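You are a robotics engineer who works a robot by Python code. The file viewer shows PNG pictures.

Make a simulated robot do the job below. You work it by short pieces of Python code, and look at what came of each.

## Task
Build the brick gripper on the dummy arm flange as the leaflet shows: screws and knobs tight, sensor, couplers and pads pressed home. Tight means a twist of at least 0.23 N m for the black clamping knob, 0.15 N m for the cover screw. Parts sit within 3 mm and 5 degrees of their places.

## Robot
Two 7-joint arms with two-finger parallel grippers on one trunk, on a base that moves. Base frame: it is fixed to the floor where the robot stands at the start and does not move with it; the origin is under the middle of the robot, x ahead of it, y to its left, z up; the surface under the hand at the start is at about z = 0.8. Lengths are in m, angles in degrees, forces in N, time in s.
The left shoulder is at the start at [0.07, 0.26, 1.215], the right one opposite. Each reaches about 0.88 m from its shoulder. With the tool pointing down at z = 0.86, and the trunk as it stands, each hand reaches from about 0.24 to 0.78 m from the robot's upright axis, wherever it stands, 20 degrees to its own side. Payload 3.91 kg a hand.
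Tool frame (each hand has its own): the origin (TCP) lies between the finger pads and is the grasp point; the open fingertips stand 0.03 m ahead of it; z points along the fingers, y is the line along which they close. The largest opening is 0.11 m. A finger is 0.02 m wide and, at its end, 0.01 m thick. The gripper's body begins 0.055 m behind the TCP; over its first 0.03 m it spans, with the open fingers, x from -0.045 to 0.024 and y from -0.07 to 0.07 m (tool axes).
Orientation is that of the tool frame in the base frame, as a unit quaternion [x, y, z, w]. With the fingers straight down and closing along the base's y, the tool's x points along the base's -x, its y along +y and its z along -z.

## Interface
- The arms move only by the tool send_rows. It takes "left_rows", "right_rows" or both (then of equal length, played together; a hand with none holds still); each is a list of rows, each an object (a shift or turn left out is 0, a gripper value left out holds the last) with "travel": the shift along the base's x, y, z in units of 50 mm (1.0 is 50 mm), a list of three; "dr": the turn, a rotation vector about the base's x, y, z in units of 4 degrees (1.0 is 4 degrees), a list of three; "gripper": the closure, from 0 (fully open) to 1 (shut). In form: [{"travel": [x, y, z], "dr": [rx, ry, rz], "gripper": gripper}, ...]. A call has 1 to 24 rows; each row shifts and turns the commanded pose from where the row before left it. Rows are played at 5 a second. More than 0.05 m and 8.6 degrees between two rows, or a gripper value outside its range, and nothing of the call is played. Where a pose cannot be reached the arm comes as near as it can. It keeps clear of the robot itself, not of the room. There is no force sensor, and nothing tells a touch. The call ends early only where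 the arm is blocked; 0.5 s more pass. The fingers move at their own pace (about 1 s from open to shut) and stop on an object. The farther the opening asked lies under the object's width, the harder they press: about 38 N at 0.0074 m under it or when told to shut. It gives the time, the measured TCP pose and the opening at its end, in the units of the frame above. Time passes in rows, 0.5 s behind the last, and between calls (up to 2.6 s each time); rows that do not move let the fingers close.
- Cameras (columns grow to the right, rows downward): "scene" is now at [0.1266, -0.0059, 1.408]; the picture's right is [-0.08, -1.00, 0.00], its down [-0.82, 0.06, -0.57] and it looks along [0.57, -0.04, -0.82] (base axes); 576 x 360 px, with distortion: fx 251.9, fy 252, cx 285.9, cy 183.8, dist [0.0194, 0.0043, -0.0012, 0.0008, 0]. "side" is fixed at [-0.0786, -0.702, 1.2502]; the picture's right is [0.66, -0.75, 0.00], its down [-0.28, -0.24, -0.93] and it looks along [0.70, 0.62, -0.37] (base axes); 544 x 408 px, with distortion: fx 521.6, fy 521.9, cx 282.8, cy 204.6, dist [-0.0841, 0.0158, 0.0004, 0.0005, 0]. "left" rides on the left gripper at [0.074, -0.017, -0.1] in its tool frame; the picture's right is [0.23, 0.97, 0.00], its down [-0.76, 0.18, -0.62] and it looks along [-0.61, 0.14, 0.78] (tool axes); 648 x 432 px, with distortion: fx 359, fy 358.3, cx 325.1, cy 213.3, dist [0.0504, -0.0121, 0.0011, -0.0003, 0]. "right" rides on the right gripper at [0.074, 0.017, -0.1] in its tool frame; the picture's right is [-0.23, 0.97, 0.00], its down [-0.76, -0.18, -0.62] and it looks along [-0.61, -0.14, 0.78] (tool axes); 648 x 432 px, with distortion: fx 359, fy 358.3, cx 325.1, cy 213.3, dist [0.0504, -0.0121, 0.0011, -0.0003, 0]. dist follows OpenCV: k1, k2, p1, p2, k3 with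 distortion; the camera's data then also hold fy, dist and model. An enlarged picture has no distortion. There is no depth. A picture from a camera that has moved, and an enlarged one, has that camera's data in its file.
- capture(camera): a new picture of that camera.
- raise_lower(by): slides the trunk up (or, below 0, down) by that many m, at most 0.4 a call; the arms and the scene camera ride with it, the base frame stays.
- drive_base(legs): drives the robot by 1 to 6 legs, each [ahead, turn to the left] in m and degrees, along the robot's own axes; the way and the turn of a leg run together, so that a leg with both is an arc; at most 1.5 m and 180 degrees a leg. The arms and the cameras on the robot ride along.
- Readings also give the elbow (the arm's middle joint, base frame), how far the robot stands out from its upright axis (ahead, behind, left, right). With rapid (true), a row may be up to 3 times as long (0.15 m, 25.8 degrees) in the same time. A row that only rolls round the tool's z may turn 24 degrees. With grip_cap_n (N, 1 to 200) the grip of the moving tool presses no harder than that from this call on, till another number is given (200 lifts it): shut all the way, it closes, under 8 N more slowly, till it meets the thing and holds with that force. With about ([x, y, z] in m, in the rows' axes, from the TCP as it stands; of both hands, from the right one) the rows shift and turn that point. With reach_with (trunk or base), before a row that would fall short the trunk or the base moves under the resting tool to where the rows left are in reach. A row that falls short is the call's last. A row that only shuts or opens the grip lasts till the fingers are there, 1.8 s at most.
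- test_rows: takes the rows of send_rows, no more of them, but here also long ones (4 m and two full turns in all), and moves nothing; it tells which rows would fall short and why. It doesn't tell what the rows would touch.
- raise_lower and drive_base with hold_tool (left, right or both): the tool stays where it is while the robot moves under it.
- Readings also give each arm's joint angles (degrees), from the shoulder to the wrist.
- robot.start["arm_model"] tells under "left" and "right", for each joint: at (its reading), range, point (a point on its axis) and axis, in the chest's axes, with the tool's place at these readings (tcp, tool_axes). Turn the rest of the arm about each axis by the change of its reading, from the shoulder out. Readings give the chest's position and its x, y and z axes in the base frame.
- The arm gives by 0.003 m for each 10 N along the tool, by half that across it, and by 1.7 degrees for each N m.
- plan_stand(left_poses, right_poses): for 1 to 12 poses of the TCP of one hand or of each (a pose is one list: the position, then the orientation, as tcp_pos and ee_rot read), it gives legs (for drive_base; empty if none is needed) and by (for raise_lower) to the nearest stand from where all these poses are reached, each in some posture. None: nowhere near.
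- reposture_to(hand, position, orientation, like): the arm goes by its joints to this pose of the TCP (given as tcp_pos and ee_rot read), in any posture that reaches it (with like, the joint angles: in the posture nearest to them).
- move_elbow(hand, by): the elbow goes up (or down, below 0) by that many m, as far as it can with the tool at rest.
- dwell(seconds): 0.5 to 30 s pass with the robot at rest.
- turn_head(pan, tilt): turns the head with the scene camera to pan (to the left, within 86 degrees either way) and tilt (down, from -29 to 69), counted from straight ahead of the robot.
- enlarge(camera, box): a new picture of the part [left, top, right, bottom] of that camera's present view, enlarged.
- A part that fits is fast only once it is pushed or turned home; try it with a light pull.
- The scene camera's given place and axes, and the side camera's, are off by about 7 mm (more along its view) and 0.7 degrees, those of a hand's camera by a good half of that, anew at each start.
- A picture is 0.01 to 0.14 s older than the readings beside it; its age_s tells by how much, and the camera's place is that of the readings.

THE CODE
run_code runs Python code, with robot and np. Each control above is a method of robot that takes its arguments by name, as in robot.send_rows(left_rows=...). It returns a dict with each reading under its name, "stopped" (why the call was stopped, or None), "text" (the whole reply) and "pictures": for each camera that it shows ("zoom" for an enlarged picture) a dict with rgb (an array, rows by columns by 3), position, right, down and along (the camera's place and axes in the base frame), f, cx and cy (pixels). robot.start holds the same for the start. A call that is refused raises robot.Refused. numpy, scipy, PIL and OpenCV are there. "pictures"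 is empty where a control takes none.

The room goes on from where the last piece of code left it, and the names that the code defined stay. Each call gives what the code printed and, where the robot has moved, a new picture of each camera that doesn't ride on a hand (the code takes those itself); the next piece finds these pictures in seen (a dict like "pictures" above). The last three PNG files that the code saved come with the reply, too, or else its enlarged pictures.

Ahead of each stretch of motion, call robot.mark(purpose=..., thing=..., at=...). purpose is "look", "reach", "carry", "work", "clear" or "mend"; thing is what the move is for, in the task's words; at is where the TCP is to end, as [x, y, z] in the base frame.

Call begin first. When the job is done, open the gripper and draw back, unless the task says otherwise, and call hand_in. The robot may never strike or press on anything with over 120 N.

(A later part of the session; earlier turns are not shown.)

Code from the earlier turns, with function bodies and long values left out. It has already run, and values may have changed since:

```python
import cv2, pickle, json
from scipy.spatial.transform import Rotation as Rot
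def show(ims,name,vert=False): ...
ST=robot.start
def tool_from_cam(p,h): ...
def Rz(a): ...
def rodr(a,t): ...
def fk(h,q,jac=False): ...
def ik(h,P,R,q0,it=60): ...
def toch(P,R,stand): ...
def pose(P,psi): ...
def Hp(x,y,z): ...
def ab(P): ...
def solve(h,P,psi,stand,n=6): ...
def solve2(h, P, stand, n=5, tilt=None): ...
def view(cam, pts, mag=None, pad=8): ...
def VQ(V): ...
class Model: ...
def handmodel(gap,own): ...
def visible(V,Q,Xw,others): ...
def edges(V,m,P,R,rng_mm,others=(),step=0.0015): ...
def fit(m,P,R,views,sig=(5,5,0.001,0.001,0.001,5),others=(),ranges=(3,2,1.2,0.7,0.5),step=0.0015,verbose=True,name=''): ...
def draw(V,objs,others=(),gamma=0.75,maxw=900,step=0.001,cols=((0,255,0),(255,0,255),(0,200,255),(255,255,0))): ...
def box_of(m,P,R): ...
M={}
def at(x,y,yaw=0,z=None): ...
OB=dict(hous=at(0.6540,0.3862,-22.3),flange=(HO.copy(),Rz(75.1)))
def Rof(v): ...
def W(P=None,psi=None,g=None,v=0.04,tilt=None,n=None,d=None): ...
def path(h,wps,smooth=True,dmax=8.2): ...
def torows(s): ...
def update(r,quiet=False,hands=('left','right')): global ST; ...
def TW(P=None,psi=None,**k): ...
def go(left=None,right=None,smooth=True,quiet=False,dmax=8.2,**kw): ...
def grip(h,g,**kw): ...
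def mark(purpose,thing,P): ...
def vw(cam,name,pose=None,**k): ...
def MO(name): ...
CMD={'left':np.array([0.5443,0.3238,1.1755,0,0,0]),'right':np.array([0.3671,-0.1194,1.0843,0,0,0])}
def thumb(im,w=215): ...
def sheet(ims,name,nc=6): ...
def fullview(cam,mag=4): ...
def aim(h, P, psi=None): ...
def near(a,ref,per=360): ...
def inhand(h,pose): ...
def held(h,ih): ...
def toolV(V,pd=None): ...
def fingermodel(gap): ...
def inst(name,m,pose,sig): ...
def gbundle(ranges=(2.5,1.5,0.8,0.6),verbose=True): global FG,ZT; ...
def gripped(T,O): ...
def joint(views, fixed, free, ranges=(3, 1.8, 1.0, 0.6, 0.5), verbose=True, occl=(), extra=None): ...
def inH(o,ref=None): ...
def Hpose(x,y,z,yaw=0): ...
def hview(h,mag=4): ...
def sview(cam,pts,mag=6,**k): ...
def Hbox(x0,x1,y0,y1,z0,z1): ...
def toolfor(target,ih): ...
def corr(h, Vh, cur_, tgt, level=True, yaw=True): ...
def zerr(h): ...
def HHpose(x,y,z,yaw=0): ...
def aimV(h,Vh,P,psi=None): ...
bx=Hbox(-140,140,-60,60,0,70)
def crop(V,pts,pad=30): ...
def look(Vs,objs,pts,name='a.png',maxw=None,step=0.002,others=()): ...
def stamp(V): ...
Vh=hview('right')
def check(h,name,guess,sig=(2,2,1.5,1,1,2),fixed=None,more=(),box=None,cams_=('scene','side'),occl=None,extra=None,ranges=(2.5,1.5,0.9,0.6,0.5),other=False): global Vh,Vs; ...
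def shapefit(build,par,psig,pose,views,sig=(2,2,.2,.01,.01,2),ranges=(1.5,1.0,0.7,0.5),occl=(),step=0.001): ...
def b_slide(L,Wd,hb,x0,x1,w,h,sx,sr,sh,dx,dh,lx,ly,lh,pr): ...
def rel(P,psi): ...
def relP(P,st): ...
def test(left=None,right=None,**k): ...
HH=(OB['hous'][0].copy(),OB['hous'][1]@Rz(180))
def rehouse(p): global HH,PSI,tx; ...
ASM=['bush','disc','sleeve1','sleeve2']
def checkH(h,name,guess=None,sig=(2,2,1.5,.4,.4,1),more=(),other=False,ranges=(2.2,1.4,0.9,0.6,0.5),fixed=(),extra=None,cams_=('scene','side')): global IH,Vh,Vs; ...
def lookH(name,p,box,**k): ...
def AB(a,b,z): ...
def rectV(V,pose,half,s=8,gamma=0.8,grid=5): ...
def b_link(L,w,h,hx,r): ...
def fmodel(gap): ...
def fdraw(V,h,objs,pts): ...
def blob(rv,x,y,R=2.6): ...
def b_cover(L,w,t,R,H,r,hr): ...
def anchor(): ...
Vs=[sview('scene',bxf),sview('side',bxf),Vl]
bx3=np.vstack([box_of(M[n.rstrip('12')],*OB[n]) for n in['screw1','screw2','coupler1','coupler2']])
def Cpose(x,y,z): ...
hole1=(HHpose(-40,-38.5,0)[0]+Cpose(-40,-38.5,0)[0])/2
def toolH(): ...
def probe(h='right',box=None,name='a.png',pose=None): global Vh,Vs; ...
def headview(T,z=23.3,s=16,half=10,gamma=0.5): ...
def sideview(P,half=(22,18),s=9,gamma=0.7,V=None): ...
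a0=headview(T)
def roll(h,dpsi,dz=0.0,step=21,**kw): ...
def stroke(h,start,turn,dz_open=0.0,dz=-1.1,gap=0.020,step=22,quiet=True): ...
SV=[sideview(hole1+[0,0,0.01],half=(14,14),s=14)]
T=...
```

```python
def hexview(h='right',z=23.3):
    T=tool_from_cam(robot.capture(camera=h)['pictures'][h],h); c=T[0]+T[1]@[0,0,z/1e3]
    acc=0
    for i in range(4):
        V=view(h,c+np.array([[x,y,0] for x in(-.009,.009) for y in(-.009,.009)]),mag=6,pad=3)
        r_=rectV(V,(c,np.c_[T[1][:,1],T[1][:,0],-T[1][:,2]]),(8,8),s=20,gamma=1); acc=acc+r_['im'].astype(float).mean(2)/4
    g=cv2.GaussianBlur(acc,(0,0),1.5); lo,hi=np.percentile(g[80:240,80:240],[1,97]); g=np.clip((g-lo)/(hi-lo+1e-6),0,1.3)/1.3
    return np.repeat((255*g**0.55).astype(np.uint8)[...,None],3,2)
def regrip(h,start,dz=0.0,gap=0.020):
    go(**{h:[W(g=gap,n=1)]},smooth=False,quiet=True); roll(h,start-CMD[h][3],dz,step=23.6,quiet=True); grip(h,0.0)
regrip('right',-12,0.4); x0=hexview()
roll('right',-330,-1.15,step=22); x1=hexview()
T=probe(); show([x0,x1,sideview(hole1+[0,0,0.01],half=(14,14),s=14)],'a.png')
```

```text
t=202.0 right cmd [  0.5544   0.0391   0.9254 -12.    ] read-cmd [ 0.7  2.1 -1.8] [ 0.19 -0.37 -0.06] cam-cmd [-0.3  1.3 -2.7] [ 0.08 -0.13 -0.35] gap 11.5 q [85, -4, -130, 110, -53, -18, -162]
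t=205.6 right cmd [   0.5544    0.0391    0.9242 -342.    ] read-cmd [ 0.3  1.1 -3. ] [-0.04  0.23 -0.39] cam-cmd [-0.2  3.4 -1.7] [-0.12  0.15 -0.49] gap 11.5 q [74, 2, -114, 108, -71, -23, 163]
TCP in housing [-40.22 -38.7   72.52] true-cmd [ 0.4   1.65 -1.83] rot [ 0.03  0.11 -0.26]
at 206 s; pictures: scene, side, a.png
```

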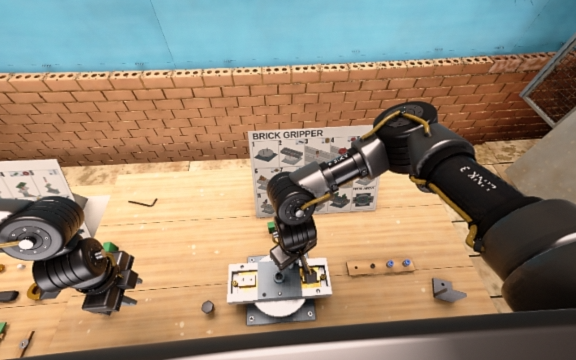

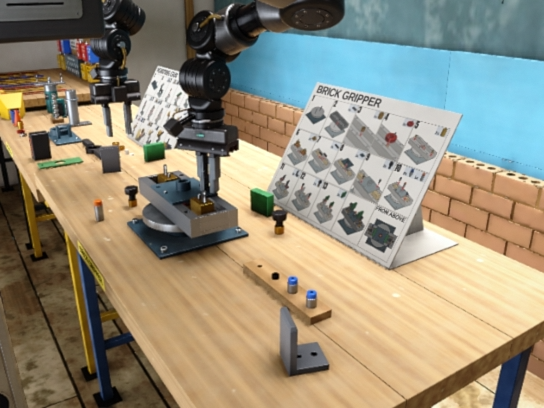

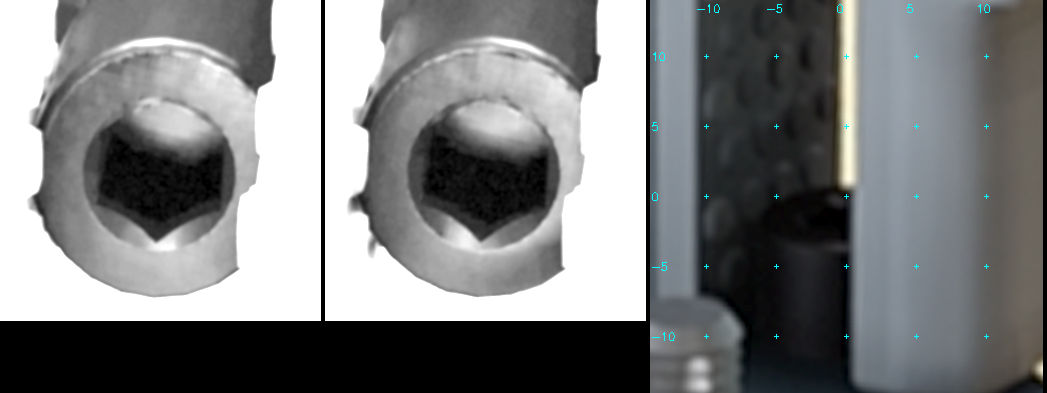

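```python
go(right=[W(g=0.020,n=1),W(d=[0,0,1.8],n=1)],smooth=False,quiet=True)
roll('right',330,0,step=23.6,quiet=True); grip('right',0.0); x0=hexview()
roll('right',-130,-0.3,step=15); x1=hexview()
T=probe(); show([x0,x1,sideview(hole1+[0,0,0.01],half=(14,14),s=14)],'a.png')
```

```text
t=210.3 right cmd [  0.5544   0.0391   0.926  -12.    ] read-cmd [ 1.6  0.9 -1.5] [-0.23  0.02 -0.4 ] cam-cmd [-1.1  2.4 -2.2] [-0.14 -0.13 -0.44] gap 12.3 q [86, -6, -132, 110, -51, -17, -161]
t=212.5 right cmd [   0.5544    0.0391    0.9257 -142.    ] read-cmd [ 0.2  3.6 -1.8] [-0.04  0.11 -0.44] cam-cmd [ 0.1  2.9 -1.7] [-0.    0.17 -0.45] gap 12.3 q [76, 1, -118, 108, -67, -21, -36]
TCP in housing [-40.36 -38.59  74.18] true-cmd [ 0.26  1.54 -1.67] rot [ 0.03  0.07 -0.37]
at 213 s; pictures: scene, side, a.png
```

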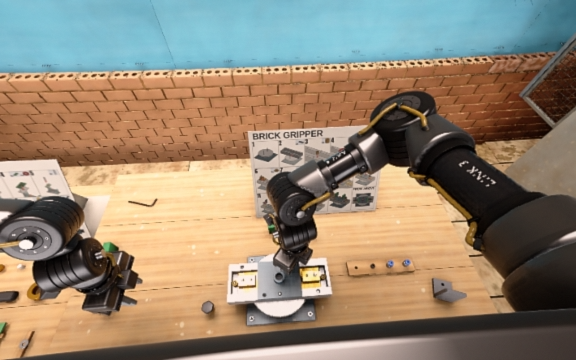

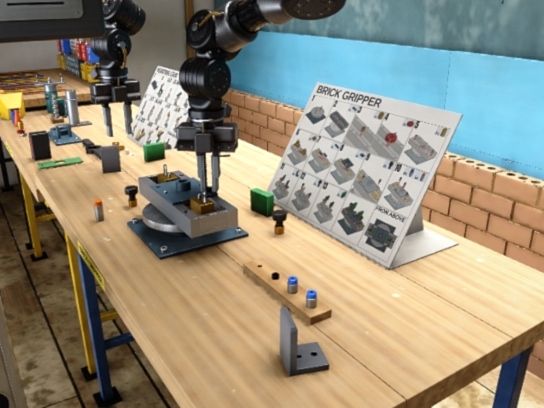

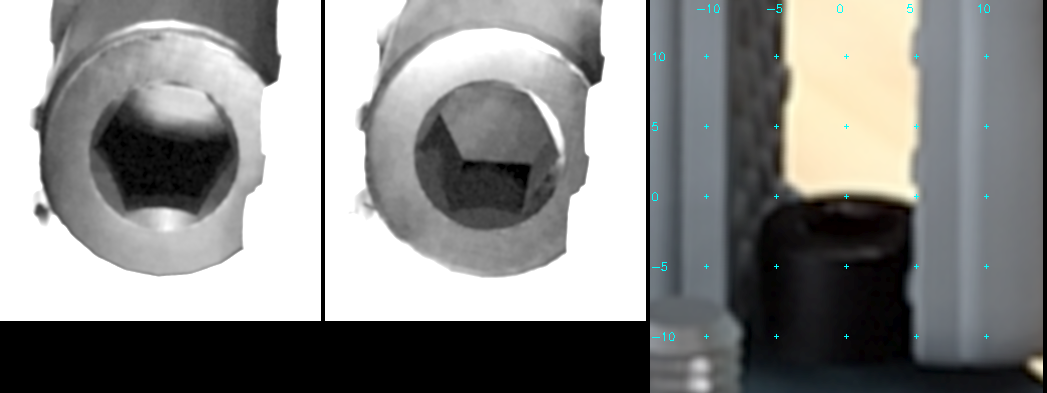

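```python
roll('right',-80,-0.15,step=12); x2=hexview()
T=probe(); show([x1,x2,sideview(hole1+[0,0,0.01],half=(14,14),s=14)],'a.png')
```

```text
t=214.3 right cmd [   0.5544    0.0391    0.9256 -222.    ] read-cmd [ 1.6  2.3 -1.6] [ 0.11 -0.04 -0.2 ] cam-cmd [-1.7  2.5 -1.7] [ 0.09  0.07 -0.26] gap 11.3 q [74, 2, -114, 108, -71, -23, 43]
TCP in housing [-39.62 -37.88  74.15] true-cmd [-0.23  2.44 -1.55] rot [ 0.12 -0.02 -0.08]
at 214 s; pictures: scene, side, a.png
```

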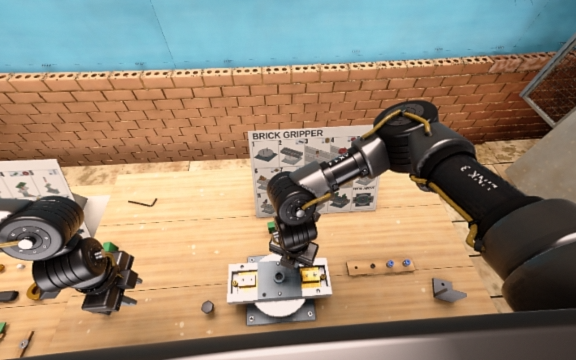

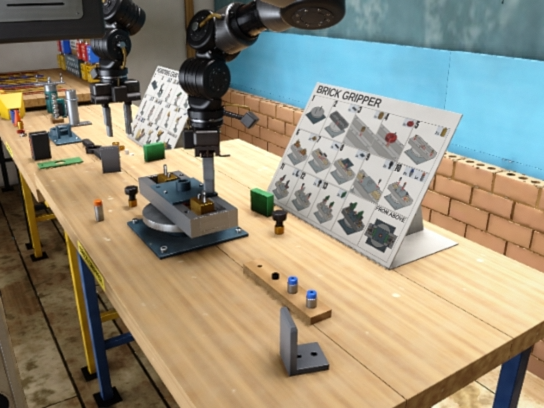

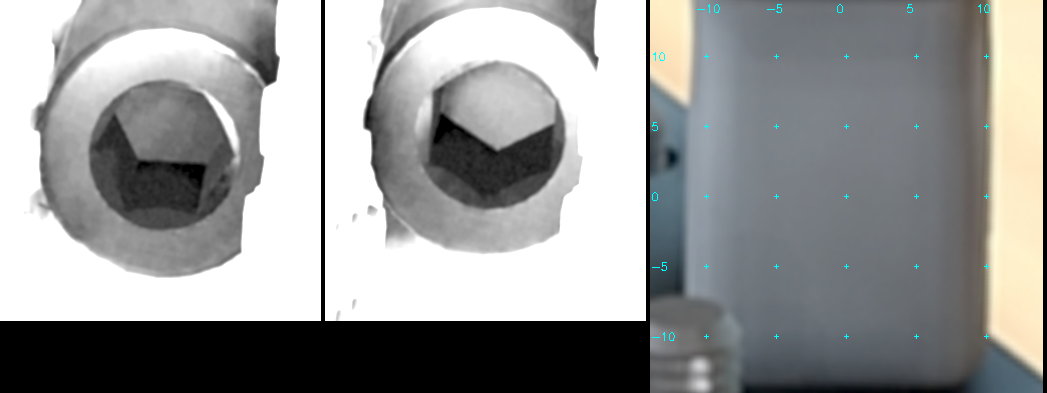

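```python
def yawerr(h='right',n=2):
    out=[]
    for i in range(n):
        V=hview(h); joint([V],[MO('flange'),MO('hous'),MO('cover'),MO('slide1'),MO('slide2')],[],ranges=(2.5,1.5,0.9,0.6),occl=[MO(n) for n in ASM if n not in('cover','slide1','slide2')],verbose=False)
        T=toolV(V); out.append(np.r_[inH(T,HH)[0],np.degrees(Rot.from_matrix(T[1]@Rof(CMD[h]).T).as_rotvec())])
    return np.round(np.mean(out,0),3)
print('now',yawerr())
roll('right',-25,0,step=8.5); x3=hexview(); print('loaded',yawerr(),ST['right_joint angles'])
grip('right',0.020); x4=hexview(); print('open',yawerr(),ST['right_joint angles'])
show([x2,x3,x4],'a.png')
```

```text
now [-39.615 -37.86   74.11    0.138  -0.022  -0.094]
t=215.2 right cmd [   0.5544    0.0391    0.9256 -247.    ] read-cmd [ 1.9  1.9 -1.6] [ 0.19 -0.13 -0.16] cam-cmd [-0.6  2.6 -2.2] [ 0.13 -0.11 -0.15] gap 12.0 q [75, 2, -115, 109, -70, -23, 68]
loaded [-39.805 -38.485  73.925   0.22   -0.11   -0.1  ] [74.7, 2.1, -115.0, 108.6, -70.2, -22.6, 68.3]
t=215.7 right cmd [   0.5544    0.0391    0.9256 -247.    ] read-cmd [ 1.2  0.7 -1.1] [ 0.13 -0.22 -0.16] cam-cmd [-0.4  1.3 -2.4] [ 0.13 -0.14 -0.25] gap 20.0 q [75, 2, -115, 109, -70, -23, 68]
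open [-41.06  -38.37   73.86    0.167  -0.157  -0.31 ] [74.7, 2.3, -115.0, 108.6, -70.2, -22.6, 68.3]
at 216 s; pictures: scene, side, a.png
```

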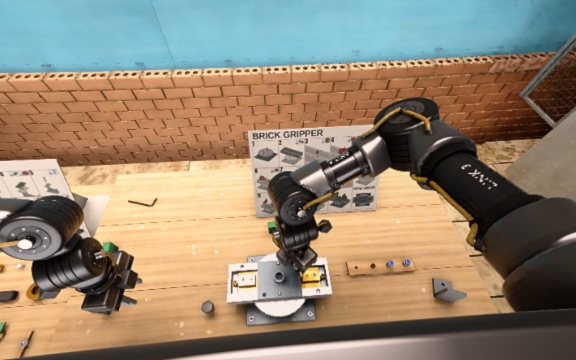

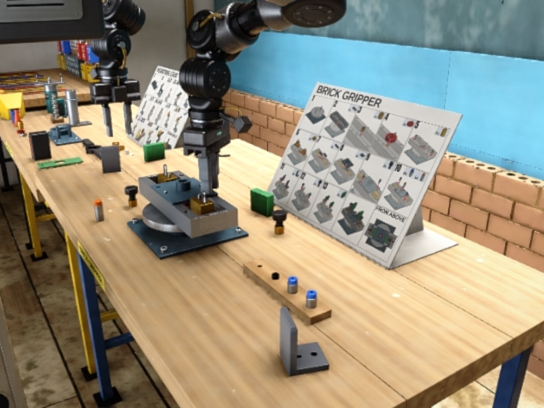

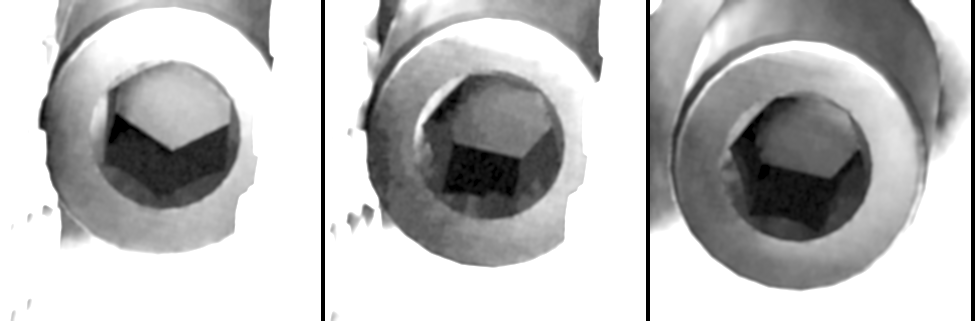

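```python
M['head']=Model().C(0,0,6.4,0,8.6)
OB['head1']=(hole1.copy(),Rz(0)); ASM.append('head1')
for n in('bush','disc','link1','link2'): ASM.remove(n)
sp=OB['screw2'][0]
mark('reach','cover screw',sp+[0,0,0.032])
go(right=[W(d=[0,0,14],v=0.014),W(d=[0,0,26],psi=-240,v=0.028),W(AB(0.52,0.02,0.955),-175,g=0.026),W(sp+[0,-0.0015,0.09],-128,v=0.035),W(sp+[0,-0.0015,0.05],v=0.02)])
M['screw']=M['head']
fx=[MO('hous'),MO('coupler1'),MO('coupler2')]
o=check('right','screw2',OB['screw2'],sig=(1.5,1.5,.3,.01,.01,.01),fixed=fx,box=np.vstack([bx3,bx]),occl=[MO(n) for n in ASM])
look(Vs,[(M['screw'],o[0])],box_of(M['screw'],*o[0]),step=0.001)
show([sideview(hole1+[0,0,0.005],half=(20,14),s=14,V=Vs[2]),hexview('right',z=41)],'b.png')
```

```text
t=220.1 right cmd [   0.488    -0.1959    0.8632 -128.    ] read-cmd [ 0.1  1.4 -1.2] [-0.1   0.21 -0.56] cam-cmd [-1.6  2.4 -3. ] [-0.03  0.24 -0.51] gap 25.8 q [70, 41, -124, 113, -50, -31, -90]
  right [ 0.6 -0.3  2. ] true-cmd [-1.   2.1 -1.1] [-0.06  0.23 -0.54] #3 77/79:0.10
  scene [ 0.2 -0.2 -0.1]  #0 389/604:0.17 #2 37/61:0.15 #3 26/31:0.11
  side [-0.  -0.2  0.1]  #0 505/568:0.12 #1 103/131:0.10 #2 102/130:0.08 #3 52/80:0.09
  free 0 [ 0.4878 -0.1944  0.8132] +- [0.1  0.11 0.12]
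  in housing: (array([-284.75,  -34.25,  -36.72]), 'yaw -75.15', 'lean', array([-0., -0.]))
  in hand: [ 0.13  1.22 48.98]
at 220 s; pictures: scene, side, a.png, b.png
```

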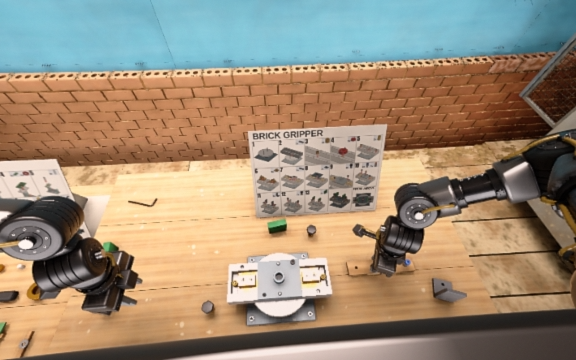

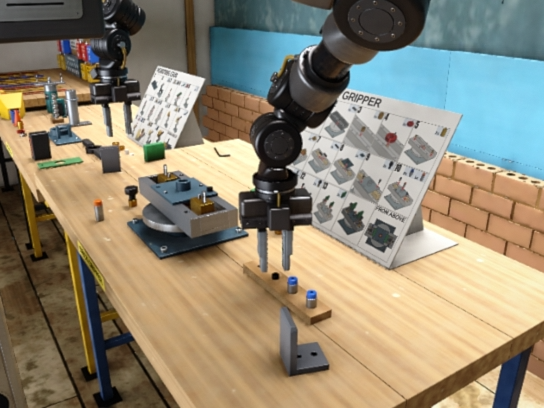

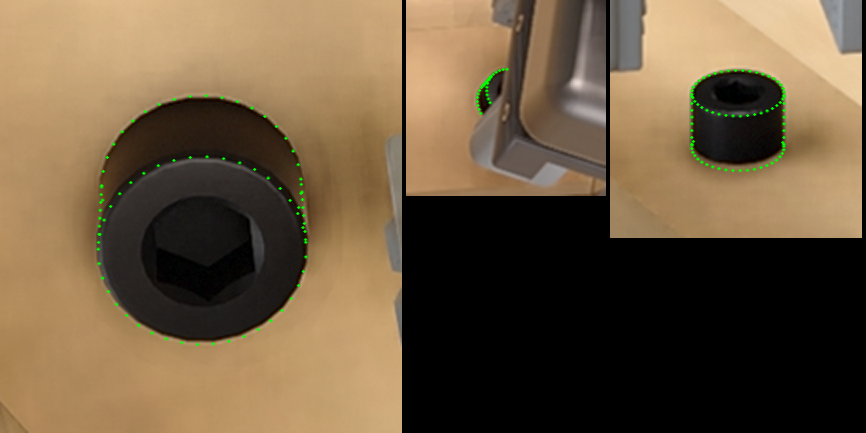

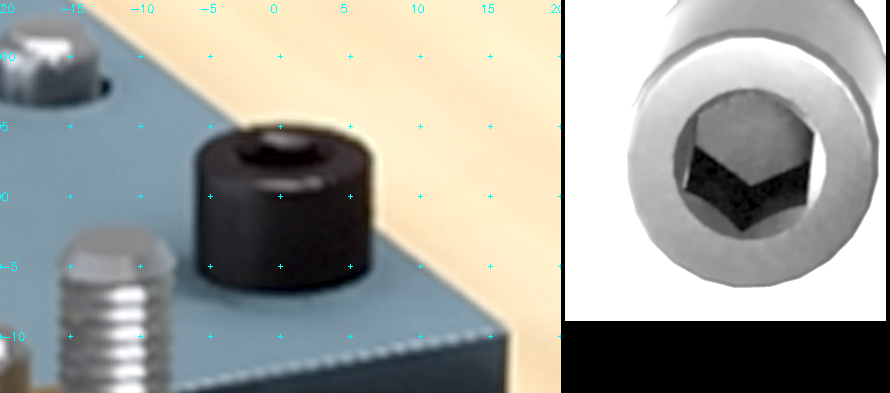

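```python
p_=o[0]
P,_=aimV('right',Vh,p_[0]+[0,0,0.0324])
go(right=[W(P,v=0.008)]); grip('right',0.0)
o=check('right','screw2',p_,sig=(.3,.3,.15,.01,.01,.01),fixed=fx,box=np.vstack([bx3,bx]),occl=[MO(n) for n in ASM],cams_=('side',))
T=toolV(Vh); IH=(T[1].T@(o[0][0]-T[0]),T[1].T@o[0][1])
hole2=(HHpose(40,38.5,0)[0]+Cpose(40,38.5,0)[0])/2; hole2[2]=HH[0][2]+0.042
tg=hole2+[0,0,0.021+0.032]+[0.0,-0.0016,0]
wps=[W(d=[0,0,22],v=0.008),W(d=[0,5,98],psi=-100,v=0.035),W(AB(0.44,0.13,0.972),-45,v=0.04),W(tg+[0,0,0.02],-2,v=0.035),W(tg,v=0.012)]
test(right=[TW(w['P'],w['psi'],d=w['d']) for w in wps]+[TW(d=[0,0,-20]),TW(psi=-325,n=8),TW(psi=5,n=8)])
look(Vs,[(M['screw'],o[0])],box_of(M['screw'],*o[0]),step=0.001)
```

```text
t=221.5 right cmd [   0.4888   -0.1966    0.8466 -128.    ] read-cmd [ 0.3  2.4 -1.8] [-0.1   0.21 -0.56] cam-cmd [-1.7  1.3 -1.2] [-0.14  0.16 -0.5 ] gap 25.8 q [68, 40, -124, 110, -48, -31, -93]
t=222.3 right cmd [   0.4888   -0.1966    0.8466 -128.    ] read-cmd [ 0.6  2.3 -1.8] [-0.1   0.21  0.1 ] cam-cmd [-1.2  1.7 -1.5] [-0.16  0.21 -0.14] gap 11.3 q [68, 40, -124, 110, -48, -31, -93]
  right [1.1 0.7 0.9] true-cmd [-0.2  2.4 -0.6] [-0.1   0.23  0.04] #1 23/25:0.03 #3 31/32:0.07
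  side [-0.  -0.2  0.1]  #0 510/571:0.11 #1 100/131:0.09 #2 102/130:0.08 #3 17/31:0.10
  free 0 [ 0.4883 -0.1946  0.8131] +- [0.1  0.15 0.09]
  in housing: (array([-284.78,  -34.73,  -36.79]), 'yaw -75.15', 'lean', array([-0., -0.]))
  in hand: [-0.45  0.02 32.93]
every row is in reach
at 222 s; pictures: scene, side, a.png
```

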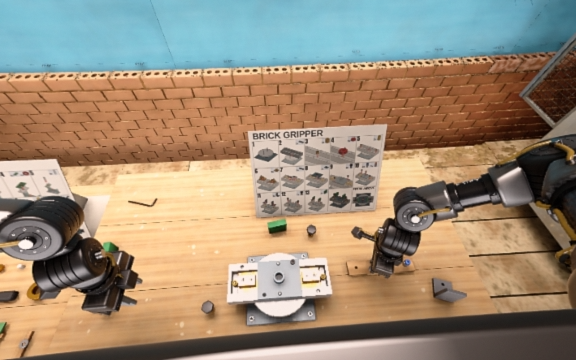

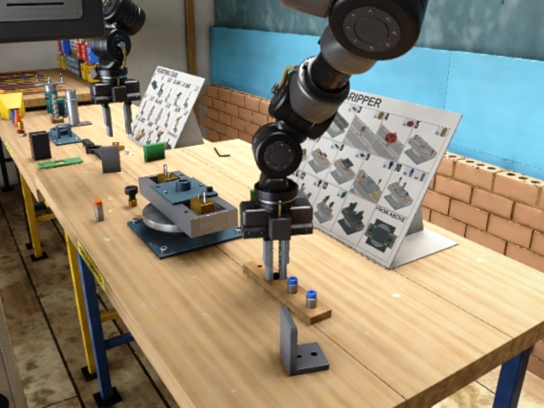

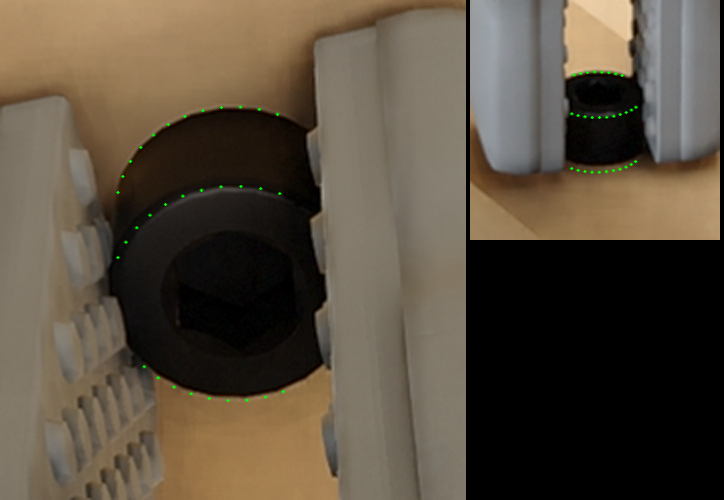

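```python
mark('carry','cover screw',tg-[0,0,0.016])
go(right=wps)
M['screw']=Model().C(0,0,6.4,0.6,8.6).C(0,0,3.75,-11.4,0.6,'s')
p=checkH('right','screw2',sig=(1.0,1.0,0.4,.3,.3,.01),more=['cover'])
lookH('screw2',p,Hbox(15,65,20,55,35,80),step=0.001)
```

```text
t=227.4 right cmd [ 0.5006  0.1366  0.9449 -2.    ] read-cmd [ 2.2  1.5 -1.6] [ 0.11 -0.35 -0.29] cam-cmd [ 0.9  2.4 -0.8] [ 0.03 -0.33 -0.41] gap 11.3 q [80, -18, -120, 110, -68, -19, -155]
  right [ 0.  -0.4 -0.1] true-cmd [ 1.   2.  -0.8] [ 0.17 -0.28 -0.34] #0 62/76:0.14 #1 26/33:0.04 #2 431/445:0.09 #3 200/220:0.03
  scene [-0.1 -0.1  0.8]  #0 6/86:0.66 #2 270/338:0.08 #3 68/87:0.08
  side [-0.1 -0.2 -0. ]  #0 84/169:0.29 #1 18/26:0.10 #2 486/570:0.11 #3 269/332:0.13
  free 0 [0.5016 0.1388 0.9118] +- [0.12 0.1  0.21]
   cover (array([-0.27,  0.19, 36.26]), 'yaw -0.02', 'lean', array([-0.02, -0.09]))
>> screw2 in housing: (array([40.94, 37.9 , 61.91]), 'yaw 50.46', 'lean', array([-0.12, -0.29])) in hand: [ 0.18  0.11 32.27]
at 227 s; pictures: scene, side, a.png
```

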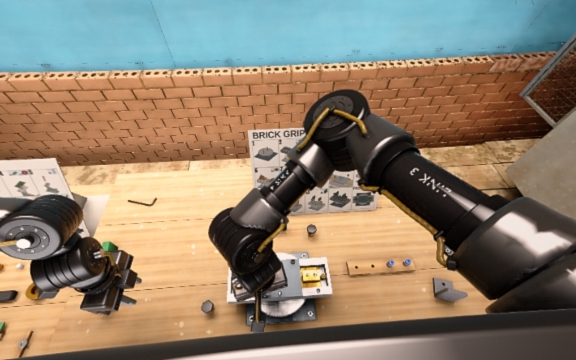

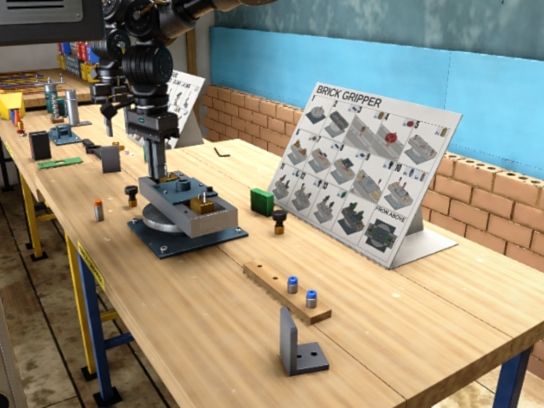

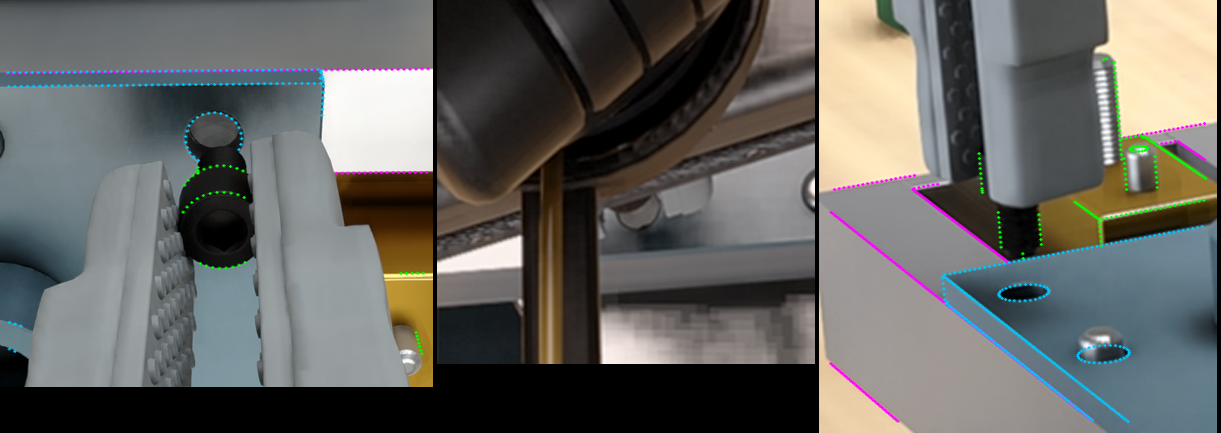

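```python
anchor()
tgt=(np.r_[hole2[:2],HH[0][2]+0.0555],p[1])
k=corr('right',Vh,p,tgt,level=False,yaw=False)
go(right=[W(**k,v=0.003),W(d=[0,0,-5],v=0.0025)])
T=probe()
if toolH()[2]<84.2:
    go(right=[W(d=[0,0,79.7-1.6-toolH()[2]],v=0.002)]); T=probe()
SV=[sideview(hole2+[0,0,0.01],half=(14,14),s=14)]; show([hexview()]+SV,'a.png')
```

```text
t=228.9 right cmd [ 0.4997  0.136   0.9335 -2.    ] read-cmd [ 0.6  1.8 -2.3] [ 0.11 -0.35 -0.41] cam-cmd [ 0.5  1.4 -1. ] [ 0.04 -0.34 -0.39] gap 11.3 q [78, -17, -121, 109, -67, -20, -156]
TCP in housing [39.16 38.67 82.71] true-cmd [ 0.67  1.31 -0.91] rot [ 0.15 -0.28 -0.44]
t=230.0 right cmd [ 0.4997  0.136   0.9289 -2.    ] read-cmd [0.8 1.9 0.2] [ 0.11 -0.35 -0.41] cam-cmd [0.4 2.5 1.1] [ 0.14 -0.38 -0.42] gap 11.3 q [78, -17, -122, 109, -67, -20, -157]
TCP in housing [39.84 38.49 79.81] true-cmd [1.01 1.92 0.8 ] rot [ 0.21 -0.3  -0.45]
at 230 s; pictures: scene, side, a.png
```

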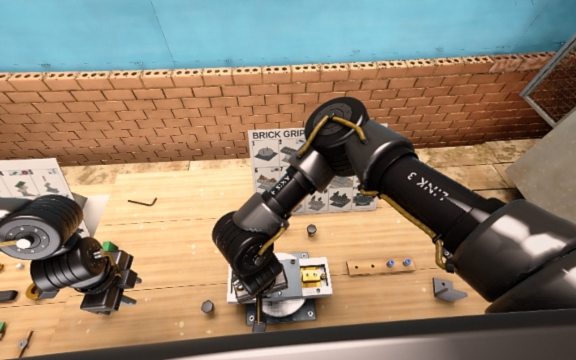

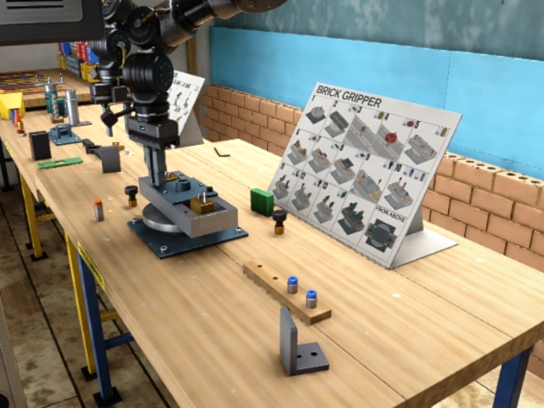

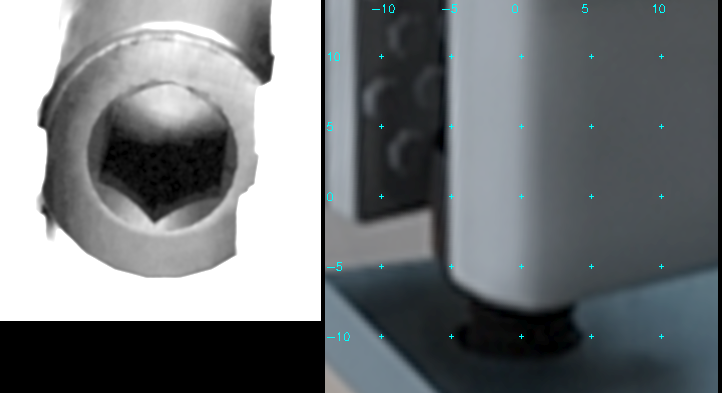

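```python
mark('work','cover screw',CMD['right'][:3]-[0,0,0.005])
roll('right',-322,-1.1)
T=probe(); SV.append(sideview(hole2+[0,0,0.01],half=(14,14),s=14))
def stroke2(h,start,turn,dz_open=0.0,dz=-1.15,gap=0.020,step=22):
    go(**{h:[W(g=gap,n=1)]},smooth=False,quiet=True)
    roll(h,start-CMD[h][3],dz_open,step=23.6,quiet=True); grip(h,0.0,quiet=True); roll(h,-turn,dz,step=step)
stroke2('right',5,330,dz_open=1.7)
T=probe(); SV.append(sideview(hole2+[0,0,0.01],half=(14,14),s=14)); show(SV,'a.png')
```

```text
t=233.7 right cmd [   0.4997    0.136     0.9278 -324.    ] read-cmd [2.7 1.5 0.1] [-0.19 -0.54  0.  ] cam-cmd [0.3 0.8 1. ] [-0.18 -0.5  -0.22] gap 11.3 q [74, -15, -118, 108, -73, -22, 163]
TCP in housing [39.72 38.44 78.78] true-cmd [1.03 1.79 0.87] rot [-0.12 -0.25 -0.09]
t=241.5 right cmd [   0.4997    0.136     0.9284 -325.    ] read-cmd [ 0.8  1.8 -1.6] [-0.25  0.04 -0.09] cam-cmd [ 0.5  1.5 -2.3] [-0.19  0.11 -0.13] gap 11.9 q [72, -15, -116, 107, -75, -23, 163]
TCP in housing [39.42 38.54 76.61] true-cmd [ 0.86  1.53 -1.85] rot [-0.06  0.18 -0.1 ]
at 242 s; pictures: scene, side, a.png
```

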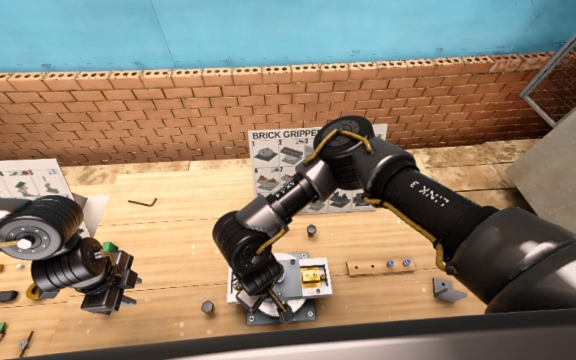

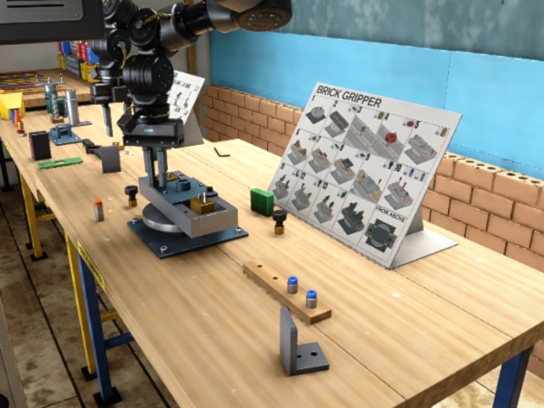

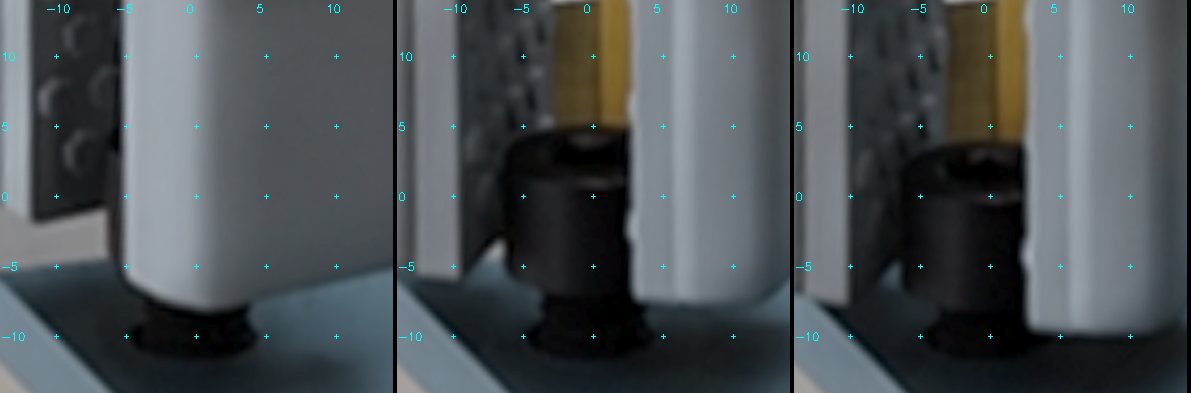

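```python
SV=[]
for i in range(3):
    hb=45.75-1.146*i
    stroke2('right',5,330,dz_open=float(np.clip(hb+32.2-toolH()[2],-1.5,1.6)))
    T=probe(); SV.append(sideview(hole2+[0,0,0.01],half=(14,14),s=14))
show(SV,'a.png')
```

```text
t=249.5 right cmd [   0.4997    0.136     0.9285 -325.    ] read-cmd [ 1.2  2.2 -1.9] [-0.25  0.04 -0.2 ] cam-cmd [ 0.   2.5 -2.5] [-0.24  0.03 -0.27] gap 11.5 q [73, -15, -117, 107, -73, -22, 164]
TCP in housing [39.56 38.53 75.66] true-cmd [ 0.91  1.65 -2.98] rot [-0.11  0.14 -0.25]
t=257.9 right cmd [   0.4997    0.136     0.9285 -325.    ] read-cmd [ 1.4  2.7 -1.8] [-0.33 -0.1  -0.31] cam-cmd [ 0.8  1.8 -2.1] [-0.33 -0.09 -0.28] gap 12.3 q [71, -14, -116, 106, -75, -23, 163]
TCP in housing [39.66 38.51 76.43] true-cmd [ 0.95  1.75 -2.21] rot [-0.18  0.01 -0.31]
t=265.7 right cmd [   0.4997    0.136     0.9266 -325.    ] read-cmd [ 2.6  2.5 -4.1] [-0.22 -0.07 -0.34] cam-cmd [-0.3  0.9 -4.6] [-0.31  0.08 -0.51] gap 11.4 q [72, -15, -117, 106, -74, -23, 163]
TCP in housing [39.46 38.5  72.89] true-cmd [ 0.91  1.55 -3.83] rot [-0.12  0.13 -0.33]
at 266 s; pictures: scene, side, a.png
```

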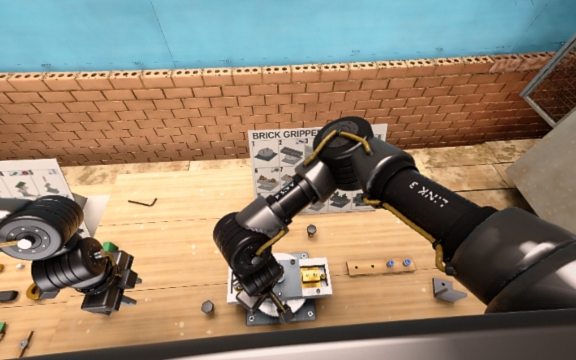

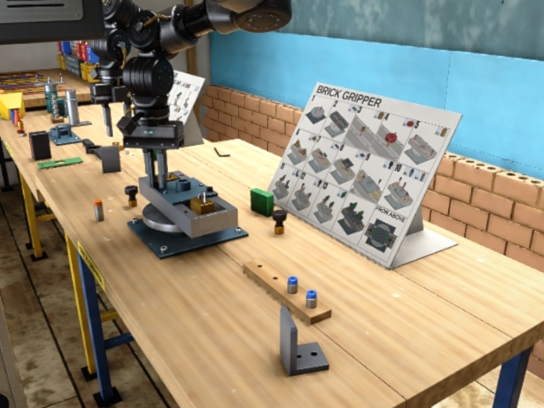

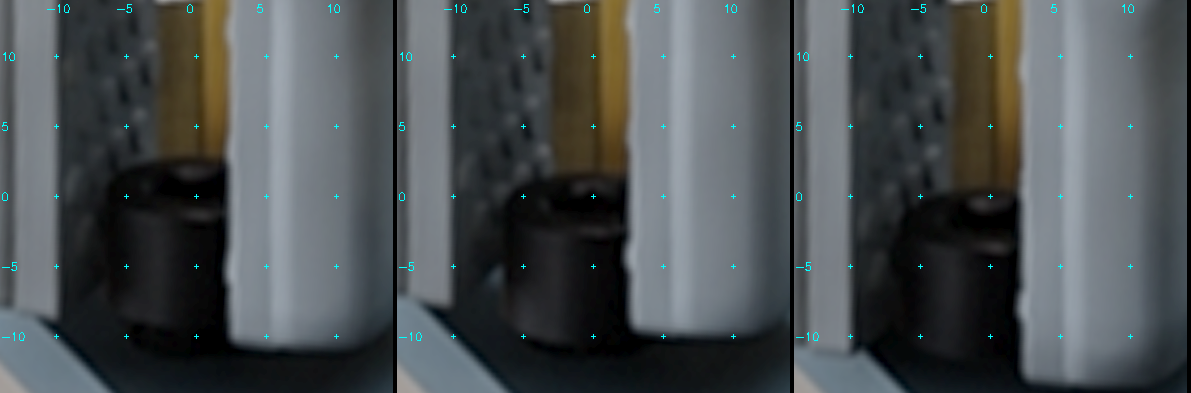

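```python
CMD['right'][2]-=0.0025; CMD['right'][0]+=0.0007; CMD['right'][1]+=0.0017
go(right=[W(g=0.020,n=1),W(d=[0,0,1.2],n=1)],smooth=False,quiet=True)
roll('right',330,0,step=23.6,quiet=True); grip('right',0.0); x0=hexview()
roll('right',-195,-0.4,step=15); x1=hexview()
T=probe(); show([x0,x1,sideview(hole2+[0,0,0.01],half=(14,14),s=14)],'a.png')
```

```text
t=270.7 right cmd [0.5004 0.1377 0.9253 5.    ] read-cmd [-0.   0.4 -1.4] [-0.11 -0.   -0.3 ] cam-cmd [-1.7 -0.6 -1.5] [-0.03  0.04 -0.29] gap 11.9 q [76, -17, -121, 107, -68, -21, -166]
t=273.8 right cmd [   0.5004    0.1377    0.9249 -190.    ] read-cmd [-0.2  1.5 -1.1] [ 0.1  -0.12  0.02] cam-cmd [-2.3  0.1 -1.8] [ 0.16 -0.16 -0.06] gap 12.0 q [73, -15, -118, 107, -72, -23, 28]
TCP in housing [39.79 40.25 73.41] true-cmd [-1.4   0.62 -1.61] rot [ 0.18  0.01 -0.12]
at 274 s; pictures: scene, side, a.png
```

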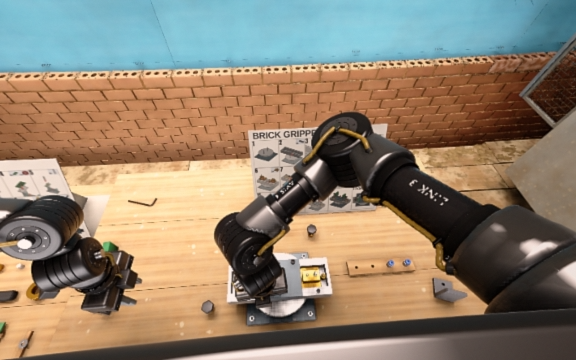

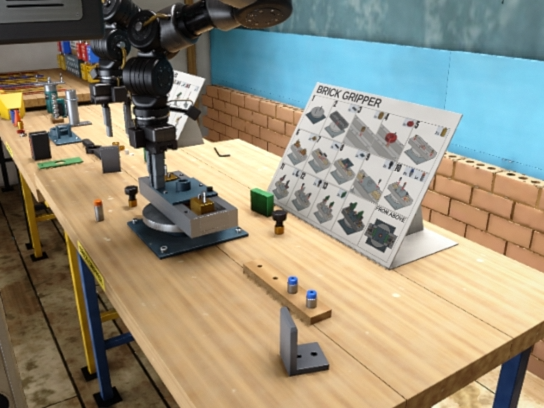

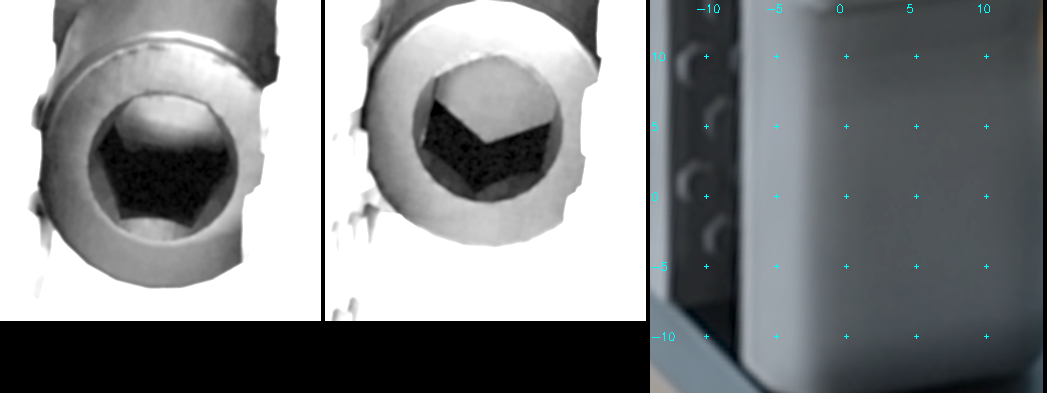

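```python
roll('right',-45,0,step=9); x2=hexview(); print('loaded',yawerr(n=1))
grip('right',0.021); x3=hexview(); print('open',yawerr(n=1))
show([x1,x2,x3],'a.png')
```

```text
t=275.1 right cmd [   0.5004    0.1377    0.9249 -235.    ] read-cmd [ 0.4  0.8 -1.9] [ 0.05 -0.15 -0.18] cam-cmd [-0.6  0.  -0.8] [ 0.09 -0.13 -0.32] gap 11.9 q [72, -15, -117, 107, -73, -23, 73]
loaded [40.21  39.07  74.14   0.124 -0.042 -0.044]
t=275.8 right cmd [   0.5004    0.1377    0.9249 -235.    ] read-cmd [-0.4  0.2 -0.2] [ 0.05 -0.15 -0.28] cam-cmd [-1.7  0.9 -0.1] [ 0.03 -0.2  -0.36] gap 21.2 q [72, -15, -117, 107, -73, -23, 73]
open [39.49  39.77  74.89   0.102 -0.084 -0.241]
at 276 s; pictures: scene, side, a.png
```

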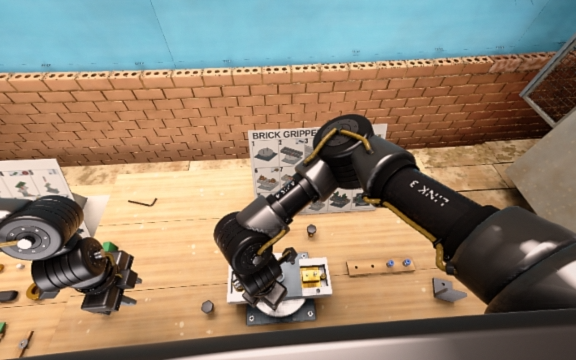

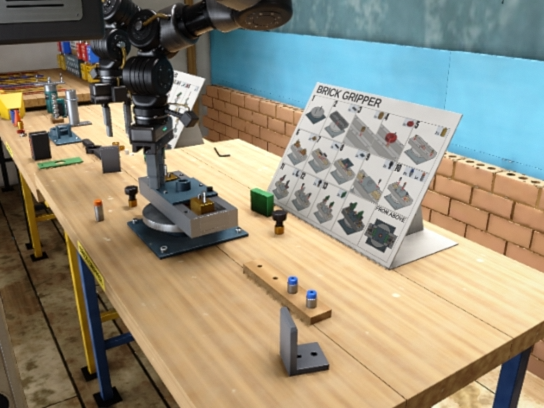

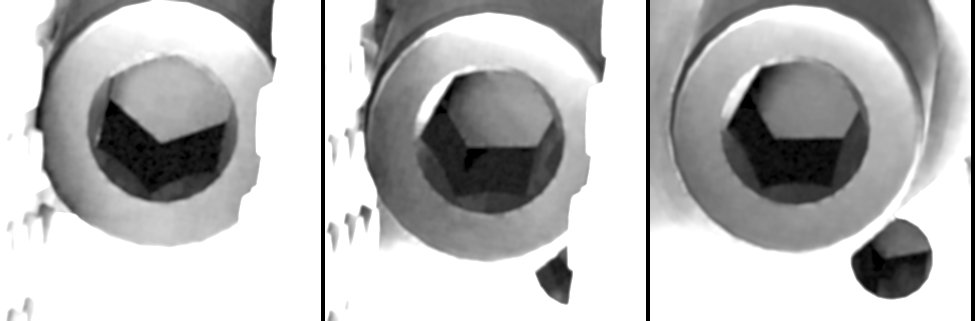

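```python
mark('work','cover screw',CMD['right'][:3])
grip('right',0.0); y0=yawerr(n=1); print('gripped',y0)
go(right=[W(d=[0,0,-10],v=0.0025)]); y1=yawerr(n=1); print('pushed',y1)
x4=hexview(); show([x3,x4],'a.png')
```

```text
t=276.4 right cmd [   0.5004    0.1377    0.9249 -235.    ] read-cmd [-0.5  0.3  0.1] [ 0.1  -0.31 -0.28] cam-cmd [-0.2  0.9  0.3] [ 0.25 -0.32 -0.48] gap 12.3 q [72, -15, -117, 107, -73, -23, 73]
gripped [40.12  39.07  74.78   0.215 -0.132 -0.282]
t=277.9 right cmd [   0.5004    0.1377    0.9149 -235.    ] read-cmd [0.8 1.3 7.4] [ 0.2  -0.36 -0.28] cam-cmd [-0.7  1.1  7. ] [ 0.29 -0.38 -0.39] gap 12.4 q [72, -15, -117, 107, -73, -23, 73]
pushed [40.04  39.09  73.56   0.328 -0.258 -0.217]
at 278 s; pictures: scene, side, a.png
```

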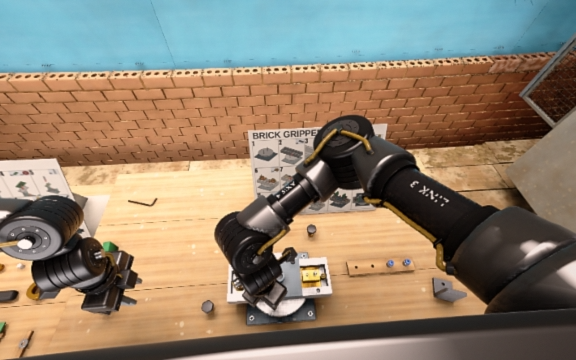

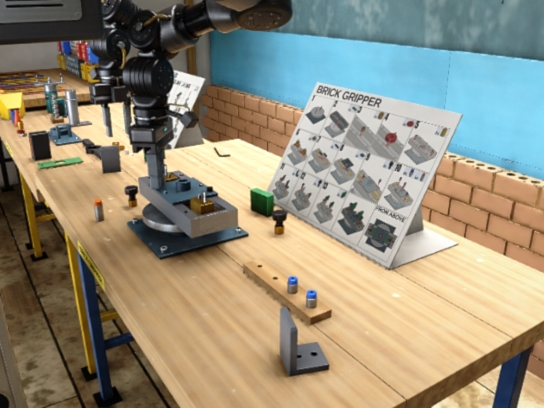

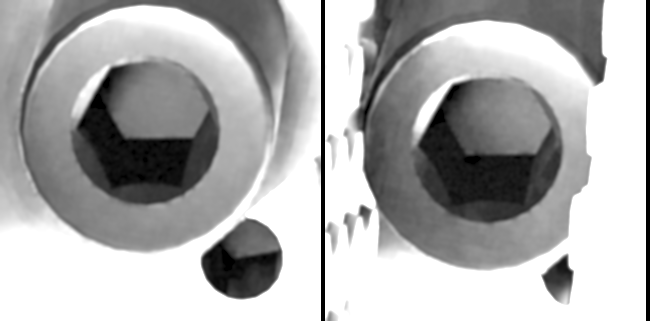

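```python
OB['head2']=(hole2.copy(),Rz(0)); ASM.append('head2')
go(right=[W(d=[0,0,8.8],v=0.005)],quiet=True); grip('right',0.021,quiet=True)
cp=OB['coupler1'][0]; print(cp)
mark('reach','coupler',cp+[0,0,0.035])
go(right=[W(d=[0,0,14],v=0.014),W(d=[0,0,28],v=0.028),W(AB(0.50,0.02,0.962),-200,g=0.03,v=0.045),W(cp+[0,0,0.105],-195,v=0.04),W(cp+[0,0,0.064],v=0.02)])
fx=[MO('hous'),MO('coupler2'),MO('jaw1')]
bx3=np.vstack([box_of(M[n.rstrip('12')],*OB[n]) for n in['coupler1','coupler2','jaw1']])
o=check('right','coupler1',OB['coupler1'],sig=(1.5,1.5,.3,.01,.01,.01),fixed=fx,box=np.vstack([bx3,bx]),occl=[MO(n) for n in ASM])
look(Vs,[(M['coupler'],o[0])],box_of(M['coupler'],*o[0]),step=0.001)
show([sideview(hole2+[0,0,0.005],half=(20,14),s=14,V=Vs[2]),sideview(hole1+[0,0,0.005],half=(20,14),s=14,V=Vs[2])],'b.png')
```

```text
[ 0.475  -0.2426  0.8139]
t=283.3 right cmd [   0.475    -0.2426    0.8779 -195.    ] read-cmd [ 0.5  0.3 -2.4] [ 0.1  -0.13 -0.4 ] cam-cmd [-1.9 -1.2 -1.7] [ 0.08 -0.17 -0.56] gap 30.1 q [72, 50, -124, 115, -49, -29, -32]
  right [1.2 0.3 0.3] true-cmd [-0.7 -0.9 -1.4] [ 0.04 -0.1  -0.45] #1 112/128:0.09 #2 247/336:0.08 #3 116/128:0.05
  scene [ 0.3 -0.4 -0.1]  #0 430/610:0.11 #1 10/51:0.49 #2 308/642:0.32 #3 40/56:0.13
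  side [ 0.1  0.  -0.1]  #0 503/587:0.10 #1 103/130:0.07 #2 440/673:0.17 #3 83/104:0.06
  free 0 [ 0.475  -0.2426  0.814 ] +- [0.07 0.07 0.11]
  in housing: (array([-334.5 ,  -34.63,  -35.89]), 'yaw -75.08', 'lean', array([0., 0.]))
  in hand: [ 0.33 -1.01 62.53]
at 283 s; pictures: scene, side, a.png, b.png
```

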